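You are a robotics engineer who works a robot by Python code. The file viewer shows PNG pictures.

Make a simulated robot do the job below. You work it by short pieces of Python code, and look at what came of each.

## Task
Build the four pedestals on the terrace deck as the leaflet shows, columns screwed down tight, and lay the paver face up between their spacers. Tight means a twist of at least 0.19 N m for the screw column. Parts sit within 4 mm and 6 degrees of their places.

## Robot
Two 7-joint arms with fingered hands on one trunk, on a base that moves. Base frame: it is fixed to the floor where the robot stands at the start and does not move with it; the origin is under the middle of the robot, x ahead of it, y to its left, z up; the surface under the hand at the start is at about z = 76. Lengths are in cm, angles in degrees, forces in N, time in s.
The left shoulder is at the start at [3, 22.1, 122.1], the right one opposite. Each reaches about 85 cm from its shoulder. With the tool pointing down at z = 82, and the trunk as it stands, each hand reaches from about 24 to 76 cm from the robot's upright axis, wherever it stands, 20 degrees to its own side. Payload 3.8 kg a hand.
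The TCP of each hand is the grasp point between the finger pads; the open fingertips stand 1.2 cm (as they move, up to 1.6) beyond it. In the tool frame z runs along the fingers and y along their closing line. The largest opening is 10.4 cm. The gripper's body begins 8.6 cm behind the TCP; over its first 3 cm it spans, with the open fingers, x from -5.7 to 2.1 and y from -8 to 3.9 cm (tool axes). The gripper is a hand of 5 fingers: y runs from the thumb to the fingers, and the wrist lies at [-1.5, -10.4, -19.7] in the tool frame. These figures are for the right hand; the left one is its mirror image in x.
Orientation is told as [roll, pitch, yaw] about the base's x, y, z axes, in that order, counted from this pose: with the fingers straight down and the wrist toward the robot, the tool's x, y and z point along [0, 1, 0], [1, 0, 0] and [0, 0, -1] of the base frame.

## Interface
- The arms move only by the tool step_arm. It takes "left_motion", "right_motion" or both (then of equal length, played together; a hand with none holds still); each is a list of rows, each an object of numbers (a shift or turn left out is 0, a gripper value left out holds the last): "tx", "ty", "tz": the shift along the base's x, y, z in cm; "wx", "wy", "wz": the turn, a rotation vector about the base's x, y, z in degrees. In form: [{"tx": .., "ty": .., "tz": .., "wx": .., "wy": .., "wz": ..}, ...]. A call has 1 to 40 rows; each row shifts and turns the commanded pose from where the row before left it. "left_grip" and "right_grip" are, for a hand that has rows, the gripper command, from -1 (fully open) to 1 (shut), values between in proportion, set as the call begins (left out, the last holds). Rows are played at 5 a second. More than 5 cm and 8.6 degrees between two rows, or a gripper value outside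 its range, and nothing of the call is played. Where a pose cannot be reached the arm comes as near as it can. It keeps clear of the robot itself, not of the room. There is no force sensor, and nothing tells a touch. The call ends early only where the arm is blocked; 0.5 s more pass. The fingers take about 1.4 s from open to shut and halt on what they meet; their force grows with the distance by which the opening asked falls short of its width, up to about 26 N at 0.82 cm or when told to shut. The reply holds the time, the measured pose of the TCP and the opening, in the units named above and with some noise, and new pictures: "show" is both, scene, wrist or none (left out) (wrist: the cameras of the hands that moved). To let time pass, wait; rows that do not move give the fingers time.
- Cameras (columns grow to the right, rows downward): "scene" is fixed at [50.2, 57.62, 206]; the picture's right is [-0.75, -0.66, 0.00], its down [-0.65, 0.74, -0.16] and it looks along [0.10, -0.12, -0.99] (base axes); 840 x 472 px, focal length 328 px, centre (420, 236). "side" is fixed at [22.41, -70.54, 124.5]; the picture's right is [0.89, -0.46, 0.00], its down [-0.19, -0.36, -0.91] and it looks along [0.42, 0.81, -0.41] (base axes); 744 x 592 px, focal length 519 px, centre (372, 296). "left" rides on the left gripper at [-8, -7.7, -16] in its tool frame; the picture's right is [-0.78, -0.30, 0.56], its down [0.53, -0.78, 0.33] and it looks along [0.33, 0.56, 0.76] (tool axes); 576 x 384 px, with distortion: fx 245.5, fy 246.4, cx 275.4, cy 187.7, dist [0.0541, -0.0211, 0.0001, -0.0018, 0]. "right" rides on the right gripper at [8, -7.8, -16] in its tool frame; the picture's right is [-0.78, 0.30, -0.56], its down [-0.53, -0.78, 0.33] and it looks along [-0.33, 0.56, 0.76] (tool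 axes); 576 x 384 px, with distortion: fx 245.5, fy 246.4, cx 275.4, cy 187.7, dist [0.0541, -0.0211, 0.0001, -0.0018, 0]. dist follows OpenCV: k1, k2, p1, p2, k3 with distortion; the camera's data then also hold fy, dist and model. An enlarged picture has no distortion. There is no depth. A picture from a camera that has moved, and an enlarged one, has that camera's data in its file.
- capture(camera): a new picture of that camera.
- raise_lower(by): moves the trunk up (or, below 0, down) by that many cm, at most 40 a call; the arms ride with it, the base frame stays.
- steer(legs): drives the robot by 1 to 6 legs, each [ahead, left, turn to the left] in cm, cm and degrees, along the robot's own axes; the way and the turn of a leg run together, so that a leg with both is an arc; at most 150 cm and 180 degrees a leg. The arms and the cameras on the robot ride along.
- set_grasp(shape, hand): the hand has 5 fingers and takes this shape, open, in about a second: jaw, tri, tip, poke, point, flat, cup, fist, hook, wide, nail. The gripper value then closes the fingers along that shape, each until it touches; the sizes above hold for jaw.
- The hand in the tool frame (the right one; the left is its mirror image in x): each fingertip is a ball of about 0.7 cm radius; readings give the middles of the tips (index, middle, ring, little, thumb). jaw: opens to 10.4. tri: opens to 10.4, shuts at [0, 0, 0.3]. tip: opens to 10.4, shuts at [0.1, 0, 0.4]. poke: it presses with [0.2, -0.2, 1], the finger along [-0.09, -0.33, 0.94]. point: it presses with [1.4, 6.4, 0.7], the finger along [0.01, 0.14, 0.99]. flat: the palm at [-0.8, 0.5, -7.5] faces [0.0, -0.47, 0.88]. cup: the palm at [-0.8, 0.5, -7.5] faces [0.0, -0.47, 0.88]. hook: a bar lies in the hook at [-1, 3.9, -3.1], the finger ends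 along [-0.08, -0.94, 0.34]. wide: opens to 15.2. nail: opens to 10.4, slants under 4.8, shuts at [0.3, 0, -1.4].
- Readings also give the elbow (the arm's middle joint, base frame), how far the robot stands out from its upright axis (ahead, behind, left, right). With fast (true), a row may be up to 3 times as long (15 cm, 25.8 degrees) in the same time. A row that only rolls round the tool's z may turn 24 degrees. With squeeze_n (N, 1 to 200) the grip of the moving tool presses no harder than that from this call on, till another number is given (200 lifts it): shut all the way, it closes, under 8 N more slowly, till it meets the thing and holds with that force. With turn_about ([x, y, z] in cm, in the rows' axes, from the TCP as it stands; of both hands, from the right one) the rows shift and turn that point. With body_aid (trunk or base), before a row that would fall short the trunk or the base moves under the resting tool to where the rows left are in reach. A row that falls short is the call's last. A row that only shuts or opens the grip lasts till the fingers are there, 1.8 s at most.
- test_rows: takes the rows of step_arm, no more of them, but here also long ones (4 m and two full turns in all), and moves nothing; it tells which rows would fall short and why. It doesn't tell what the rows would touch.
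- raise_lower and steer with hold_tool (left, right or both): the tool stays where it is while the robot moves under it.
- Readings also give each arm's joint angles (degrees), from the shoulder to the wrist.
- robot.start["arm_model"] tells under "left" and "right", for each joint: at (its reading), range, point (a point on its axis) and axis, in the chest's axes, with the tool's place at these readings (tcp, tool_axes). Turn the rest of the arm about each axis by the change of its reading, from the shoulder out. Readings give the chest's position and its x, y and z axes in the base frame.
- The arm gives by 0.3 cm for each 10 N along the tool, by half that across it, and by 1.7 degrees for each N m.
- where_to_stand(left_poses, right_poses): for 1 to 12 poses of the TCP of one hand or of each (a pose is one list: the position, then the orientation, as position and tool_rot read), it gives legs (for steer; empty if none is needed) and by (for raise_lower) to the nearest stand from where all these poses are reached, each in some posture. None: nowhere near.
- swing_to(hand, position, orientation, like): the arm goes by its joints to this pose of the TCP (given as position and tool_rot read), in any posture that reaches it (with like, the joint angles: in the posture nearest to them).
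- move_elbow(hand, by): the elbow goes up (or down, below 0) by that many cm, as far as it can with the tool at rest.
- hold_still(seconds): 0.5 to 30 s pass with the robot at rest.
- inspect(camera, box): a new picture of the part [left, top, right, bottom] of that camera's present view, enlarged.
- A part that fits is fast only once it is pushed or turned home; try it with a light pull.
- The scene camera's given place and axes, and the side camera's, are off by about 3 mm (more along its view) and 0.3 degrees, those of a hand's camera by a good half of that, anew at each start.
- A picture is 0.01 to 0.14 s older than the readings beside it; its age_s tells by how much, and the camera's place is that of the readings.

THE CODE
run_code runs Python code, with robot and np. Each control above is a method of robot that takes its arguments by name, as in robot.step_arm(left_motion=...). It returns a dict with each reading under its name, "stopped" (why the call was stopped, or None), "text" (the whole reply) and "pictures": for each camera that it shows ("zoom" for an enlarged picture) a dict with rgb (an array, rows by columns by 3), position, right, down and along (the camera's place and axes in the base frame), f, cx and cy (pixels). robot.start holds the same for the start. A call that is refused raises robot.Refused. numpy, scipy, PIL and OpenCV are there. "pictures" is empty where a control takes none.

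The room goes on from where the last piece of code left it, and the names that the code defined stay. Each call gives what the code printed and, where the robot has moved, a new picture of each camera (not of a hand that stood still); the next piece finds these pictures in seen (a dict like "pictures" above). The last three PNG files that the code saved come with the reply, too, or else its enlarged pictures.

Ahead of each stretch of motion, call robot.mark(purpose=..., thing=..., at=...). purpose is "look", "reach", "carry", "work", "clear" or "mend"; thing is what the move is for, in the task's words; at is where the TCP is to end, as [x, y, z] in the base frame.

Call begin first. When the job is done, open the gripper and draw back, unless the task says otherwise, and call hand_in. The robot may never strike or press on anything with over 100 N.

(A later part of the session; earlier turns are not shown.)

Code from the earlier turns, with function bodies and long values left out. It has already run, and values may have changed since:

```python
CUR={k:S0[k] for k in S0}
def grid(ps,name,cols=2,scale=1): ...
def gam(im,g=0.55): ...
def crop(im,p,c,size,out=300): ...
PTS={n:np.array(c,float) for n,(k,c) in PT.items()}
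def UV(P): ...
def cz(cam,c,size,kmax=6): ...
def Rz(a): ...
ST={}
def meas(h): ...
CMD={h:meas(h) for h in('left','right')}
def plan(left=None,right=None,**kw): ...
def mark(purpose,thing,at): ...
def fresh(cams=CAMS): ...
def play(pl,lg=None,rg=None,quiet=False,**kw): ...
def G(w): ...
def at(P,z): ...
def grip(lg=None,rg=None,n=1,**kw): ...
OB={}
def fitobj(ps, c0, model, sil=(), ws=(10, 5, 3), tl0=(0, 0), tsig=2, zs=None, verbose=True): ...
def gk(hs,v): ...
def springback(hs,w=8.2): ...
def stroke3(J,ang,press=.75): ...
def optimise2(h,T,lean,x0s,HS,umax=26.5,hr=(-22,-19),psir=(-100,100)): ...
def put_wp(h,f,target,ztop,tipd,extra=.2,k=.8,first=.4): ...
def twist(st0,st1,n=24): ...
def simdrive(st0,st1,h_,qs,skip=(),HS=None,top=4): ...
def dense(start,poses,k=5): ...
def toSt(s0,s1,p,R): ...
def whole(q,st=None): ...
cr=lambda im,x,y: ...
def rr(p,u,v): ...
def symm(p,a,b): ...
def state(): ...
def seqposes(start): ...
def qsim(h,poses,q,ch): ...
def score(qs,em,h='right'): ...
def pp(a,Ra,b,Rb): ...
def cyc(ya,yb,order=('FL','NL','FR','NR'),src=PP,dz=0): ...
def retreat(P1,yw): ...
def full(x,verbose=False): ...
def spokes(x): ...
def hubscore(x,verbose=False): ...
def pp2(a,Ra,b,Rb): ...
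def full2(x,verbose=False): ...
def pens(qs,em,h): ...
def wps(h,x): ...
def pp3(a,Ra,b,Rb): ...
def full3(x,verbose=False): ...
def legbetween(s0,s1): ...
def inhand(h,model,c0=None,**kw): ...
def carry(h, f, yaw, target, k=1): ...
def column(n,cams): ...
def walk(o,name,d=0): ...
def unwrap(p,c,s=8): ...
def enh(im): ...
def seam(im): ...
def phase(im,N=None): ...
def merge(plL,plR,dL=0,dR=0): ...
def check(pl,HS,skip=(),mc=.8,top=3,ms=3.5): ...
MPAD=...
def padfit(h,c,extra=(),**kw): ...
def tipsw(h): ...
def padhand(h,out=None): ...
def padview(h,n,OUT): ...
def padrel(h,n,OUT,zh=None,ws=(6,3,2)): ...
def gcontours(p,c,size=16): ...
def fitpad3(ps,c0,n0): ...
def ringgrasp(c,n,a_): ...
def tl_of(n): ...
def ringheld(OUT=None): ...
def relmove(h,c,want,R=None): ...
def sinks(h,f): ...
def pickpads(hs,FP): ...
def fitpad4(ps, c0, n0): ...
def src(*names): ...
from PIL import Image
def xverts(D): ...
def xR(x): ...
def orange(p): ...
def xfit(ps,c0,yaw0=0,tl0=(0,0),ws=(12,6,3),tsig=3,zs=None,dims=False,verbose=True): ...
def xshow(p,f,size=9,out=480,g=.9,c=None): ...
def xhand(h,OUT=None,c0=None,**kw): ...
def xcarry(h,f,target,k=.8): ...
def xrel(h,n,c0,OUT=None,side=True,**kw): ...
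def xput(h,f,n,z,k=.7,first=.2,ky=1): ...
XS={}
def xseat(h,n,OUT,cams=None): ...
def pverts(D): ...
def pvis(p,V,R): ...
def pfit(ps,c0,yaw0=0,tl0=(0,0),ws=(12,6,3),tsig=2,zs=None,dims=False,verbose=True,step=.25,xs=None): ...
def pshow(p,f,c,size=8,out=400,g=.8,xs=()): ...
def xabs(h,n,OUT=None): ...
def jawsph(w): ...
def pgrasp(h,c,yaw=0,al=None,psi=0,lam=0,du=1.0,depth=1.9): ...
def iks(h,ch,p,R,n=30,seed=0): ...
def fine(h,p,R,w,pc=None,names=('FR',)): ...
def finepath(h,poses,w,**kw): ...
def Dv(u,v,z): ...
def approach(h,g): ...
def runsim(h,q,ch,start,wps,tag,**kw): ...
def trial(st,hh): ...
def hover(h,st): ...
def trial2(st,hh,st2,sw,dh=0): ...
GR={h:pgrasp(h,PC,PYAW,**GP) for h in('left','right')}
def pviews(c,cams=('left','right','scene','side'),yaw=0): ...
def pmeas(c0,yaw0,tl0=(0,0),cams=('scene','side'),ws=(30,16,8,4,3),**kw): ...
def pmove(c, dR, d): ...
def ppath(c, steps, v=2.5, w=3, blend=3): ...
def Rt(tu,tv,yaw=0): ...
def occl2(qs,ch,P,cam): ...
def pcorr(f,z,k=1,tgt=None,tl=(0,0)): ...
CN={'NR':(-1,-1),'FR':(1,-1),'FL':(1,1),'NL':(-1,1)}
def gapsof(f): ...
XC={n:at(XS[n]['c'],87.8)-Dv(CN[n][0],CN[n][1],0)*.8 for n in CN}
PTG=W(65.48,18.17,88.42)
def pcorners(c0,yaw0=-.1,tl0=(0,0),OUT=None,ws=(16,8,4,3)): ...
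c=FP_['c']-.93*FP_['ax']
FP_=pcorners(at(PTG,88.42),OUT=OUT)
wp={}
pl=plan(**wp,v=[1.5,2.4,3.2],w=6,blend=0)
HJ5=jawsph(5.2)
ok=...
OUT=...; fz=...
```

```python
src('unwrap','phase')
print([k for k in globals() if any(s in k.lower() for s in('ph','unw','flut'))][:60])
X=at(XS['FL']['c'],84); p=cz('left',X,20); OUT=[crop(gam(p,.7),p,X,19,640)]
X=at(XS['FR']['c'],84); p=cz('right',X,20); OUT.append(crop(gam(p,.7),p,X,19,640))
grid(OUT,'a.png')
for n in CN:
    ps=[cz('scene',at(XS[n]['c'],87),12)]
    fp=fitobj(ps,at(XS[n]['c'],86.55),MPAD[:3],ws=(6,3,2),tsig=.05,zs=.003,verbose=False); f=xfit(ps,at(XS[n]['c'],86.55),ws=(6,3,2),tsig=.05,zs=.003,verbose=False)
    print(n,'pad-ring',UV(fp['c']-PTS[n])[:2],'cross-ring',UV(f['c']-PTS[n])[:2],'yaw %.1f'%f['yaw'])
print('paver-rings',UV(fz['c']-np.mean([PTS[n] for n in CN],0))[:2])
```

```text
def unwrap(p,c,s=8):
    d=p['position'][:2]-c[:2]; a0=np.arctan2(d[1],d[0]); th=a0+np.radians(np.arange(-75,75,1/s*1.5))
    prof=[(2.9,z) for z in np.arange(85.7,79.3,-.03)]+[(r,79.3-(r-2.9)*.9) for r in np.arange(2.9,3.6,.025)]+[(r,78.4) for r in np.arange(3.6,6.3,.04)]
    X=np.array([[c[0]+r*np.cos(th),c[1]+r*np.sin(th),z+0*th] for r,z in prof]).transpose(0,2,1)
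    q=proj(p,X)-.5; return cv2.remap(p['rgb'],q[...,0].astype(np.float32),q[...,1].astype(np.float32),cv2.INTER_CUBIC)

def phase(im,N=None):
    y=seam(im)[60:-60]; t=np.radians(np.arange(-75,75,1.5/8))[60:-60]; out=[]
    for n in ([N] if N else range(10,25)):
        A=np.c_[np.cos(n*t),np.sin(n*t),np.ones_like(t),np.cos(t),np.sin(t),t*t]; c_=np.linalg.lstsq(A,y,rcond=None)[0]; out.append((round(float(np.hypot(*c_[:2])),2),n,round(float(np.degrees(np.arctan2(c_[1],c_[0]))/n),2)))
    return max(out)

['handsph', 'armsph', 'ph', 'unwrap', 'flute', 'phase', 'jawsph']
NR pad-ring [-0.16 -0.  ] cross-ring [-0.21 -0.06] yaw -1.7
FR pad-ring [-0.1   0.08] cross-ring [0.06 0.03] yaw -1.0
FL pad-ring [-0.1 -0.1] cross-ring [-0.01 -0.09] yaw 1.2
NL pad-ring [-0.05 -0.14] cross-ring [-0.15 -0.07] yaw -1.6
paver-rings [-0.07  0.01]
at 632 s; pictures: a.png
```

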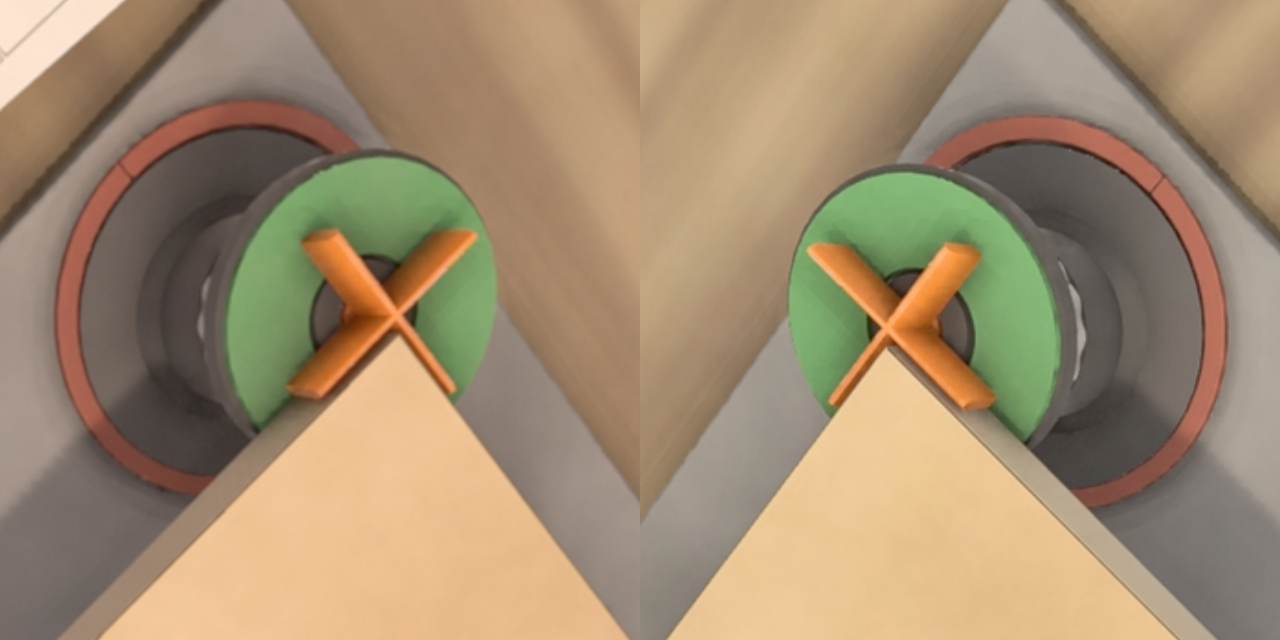

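```python
mark('clear','paver',CMD['right'][0]); grip(lg=-1,rg=-1,quiet=True); fresh()
f=pfit([cz('scene',XC[n],12) for n in CN]+[cz('side',XC[n],12) for n in CN],fz['c'],fz['yaw'],ws=(6,3),tsig=3,step=.15); print(ST['left_opening'],ST['right_opening'])
Image.fromarray(CUR['side']['rgb']).save('a.png')
```

```text
left tips [[-0.69, 5.78, 0.33], [1.21, 5.95, 0.51], [2.73, 5.93, -0.01], [4.27, 5.51, -1.82], [0.03, -5.99, 0.03]]
right tips [[0.66, 5.78, 0.29], [-1.09, 5.91, 0.39], [-2.81, 5.95, 0.03], [-4.33, 5.56, -1.94], [0.07, -5.86, 0.24]]
paver [65.47 18.18 88.48] tilt [0.09 0.03] yaw 0.05 inl 3207 3380 []
9.66 9.85
at 638 s; pictures: scene, right, left, side, a.png
```

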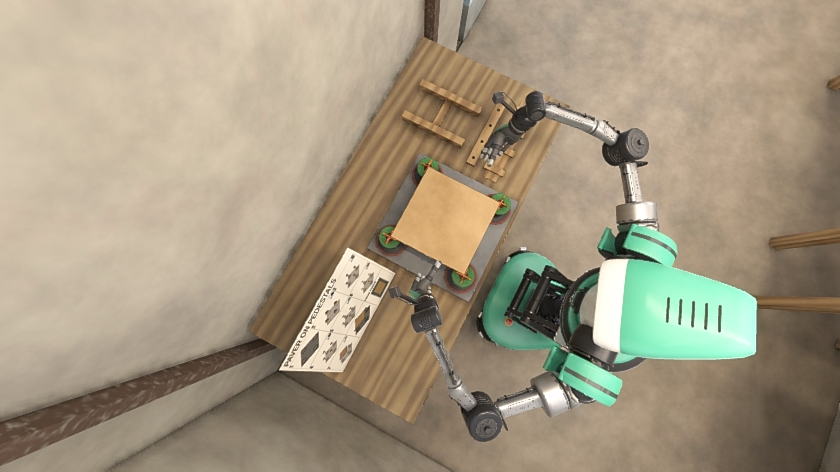

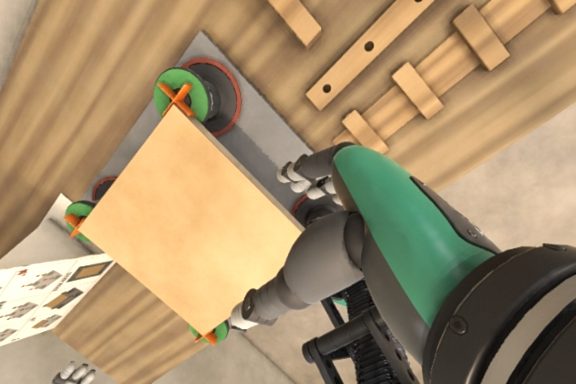

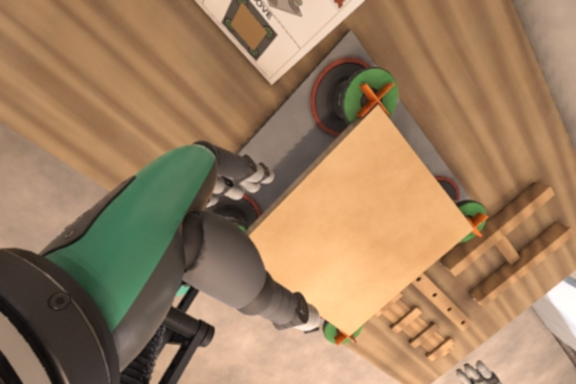

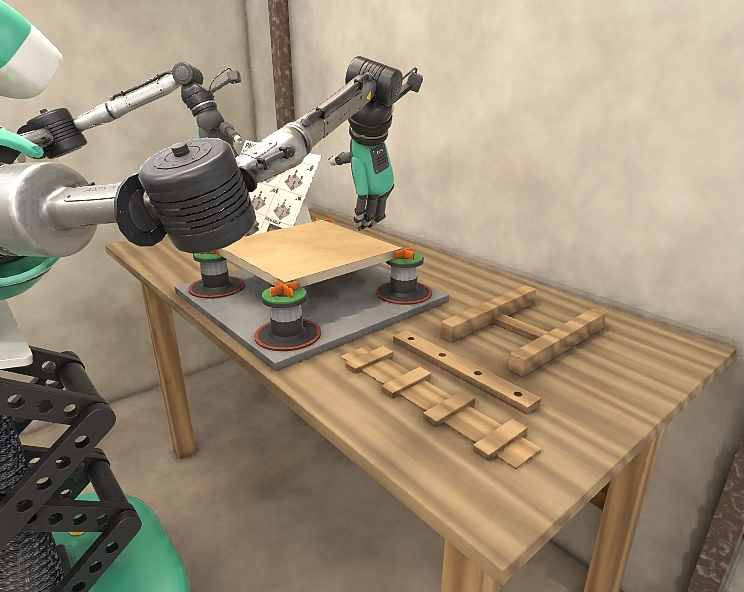

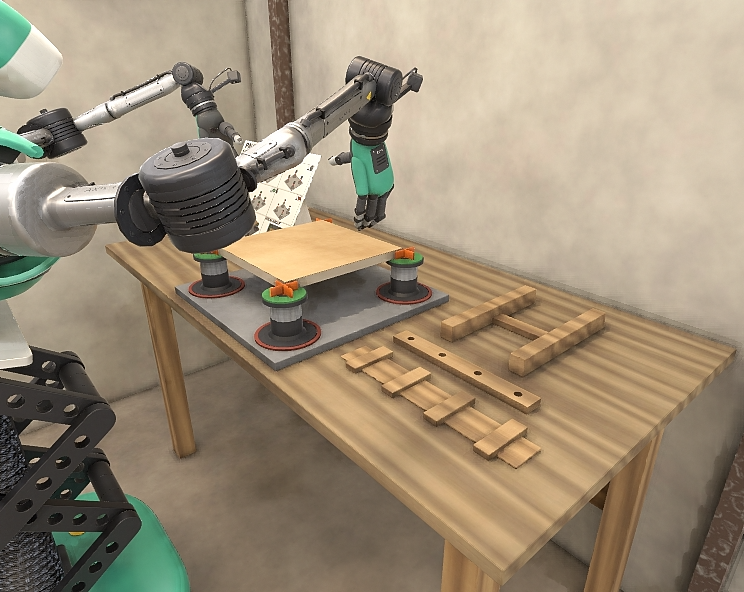

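Request:
hand_in()

```text
Handed in.
```

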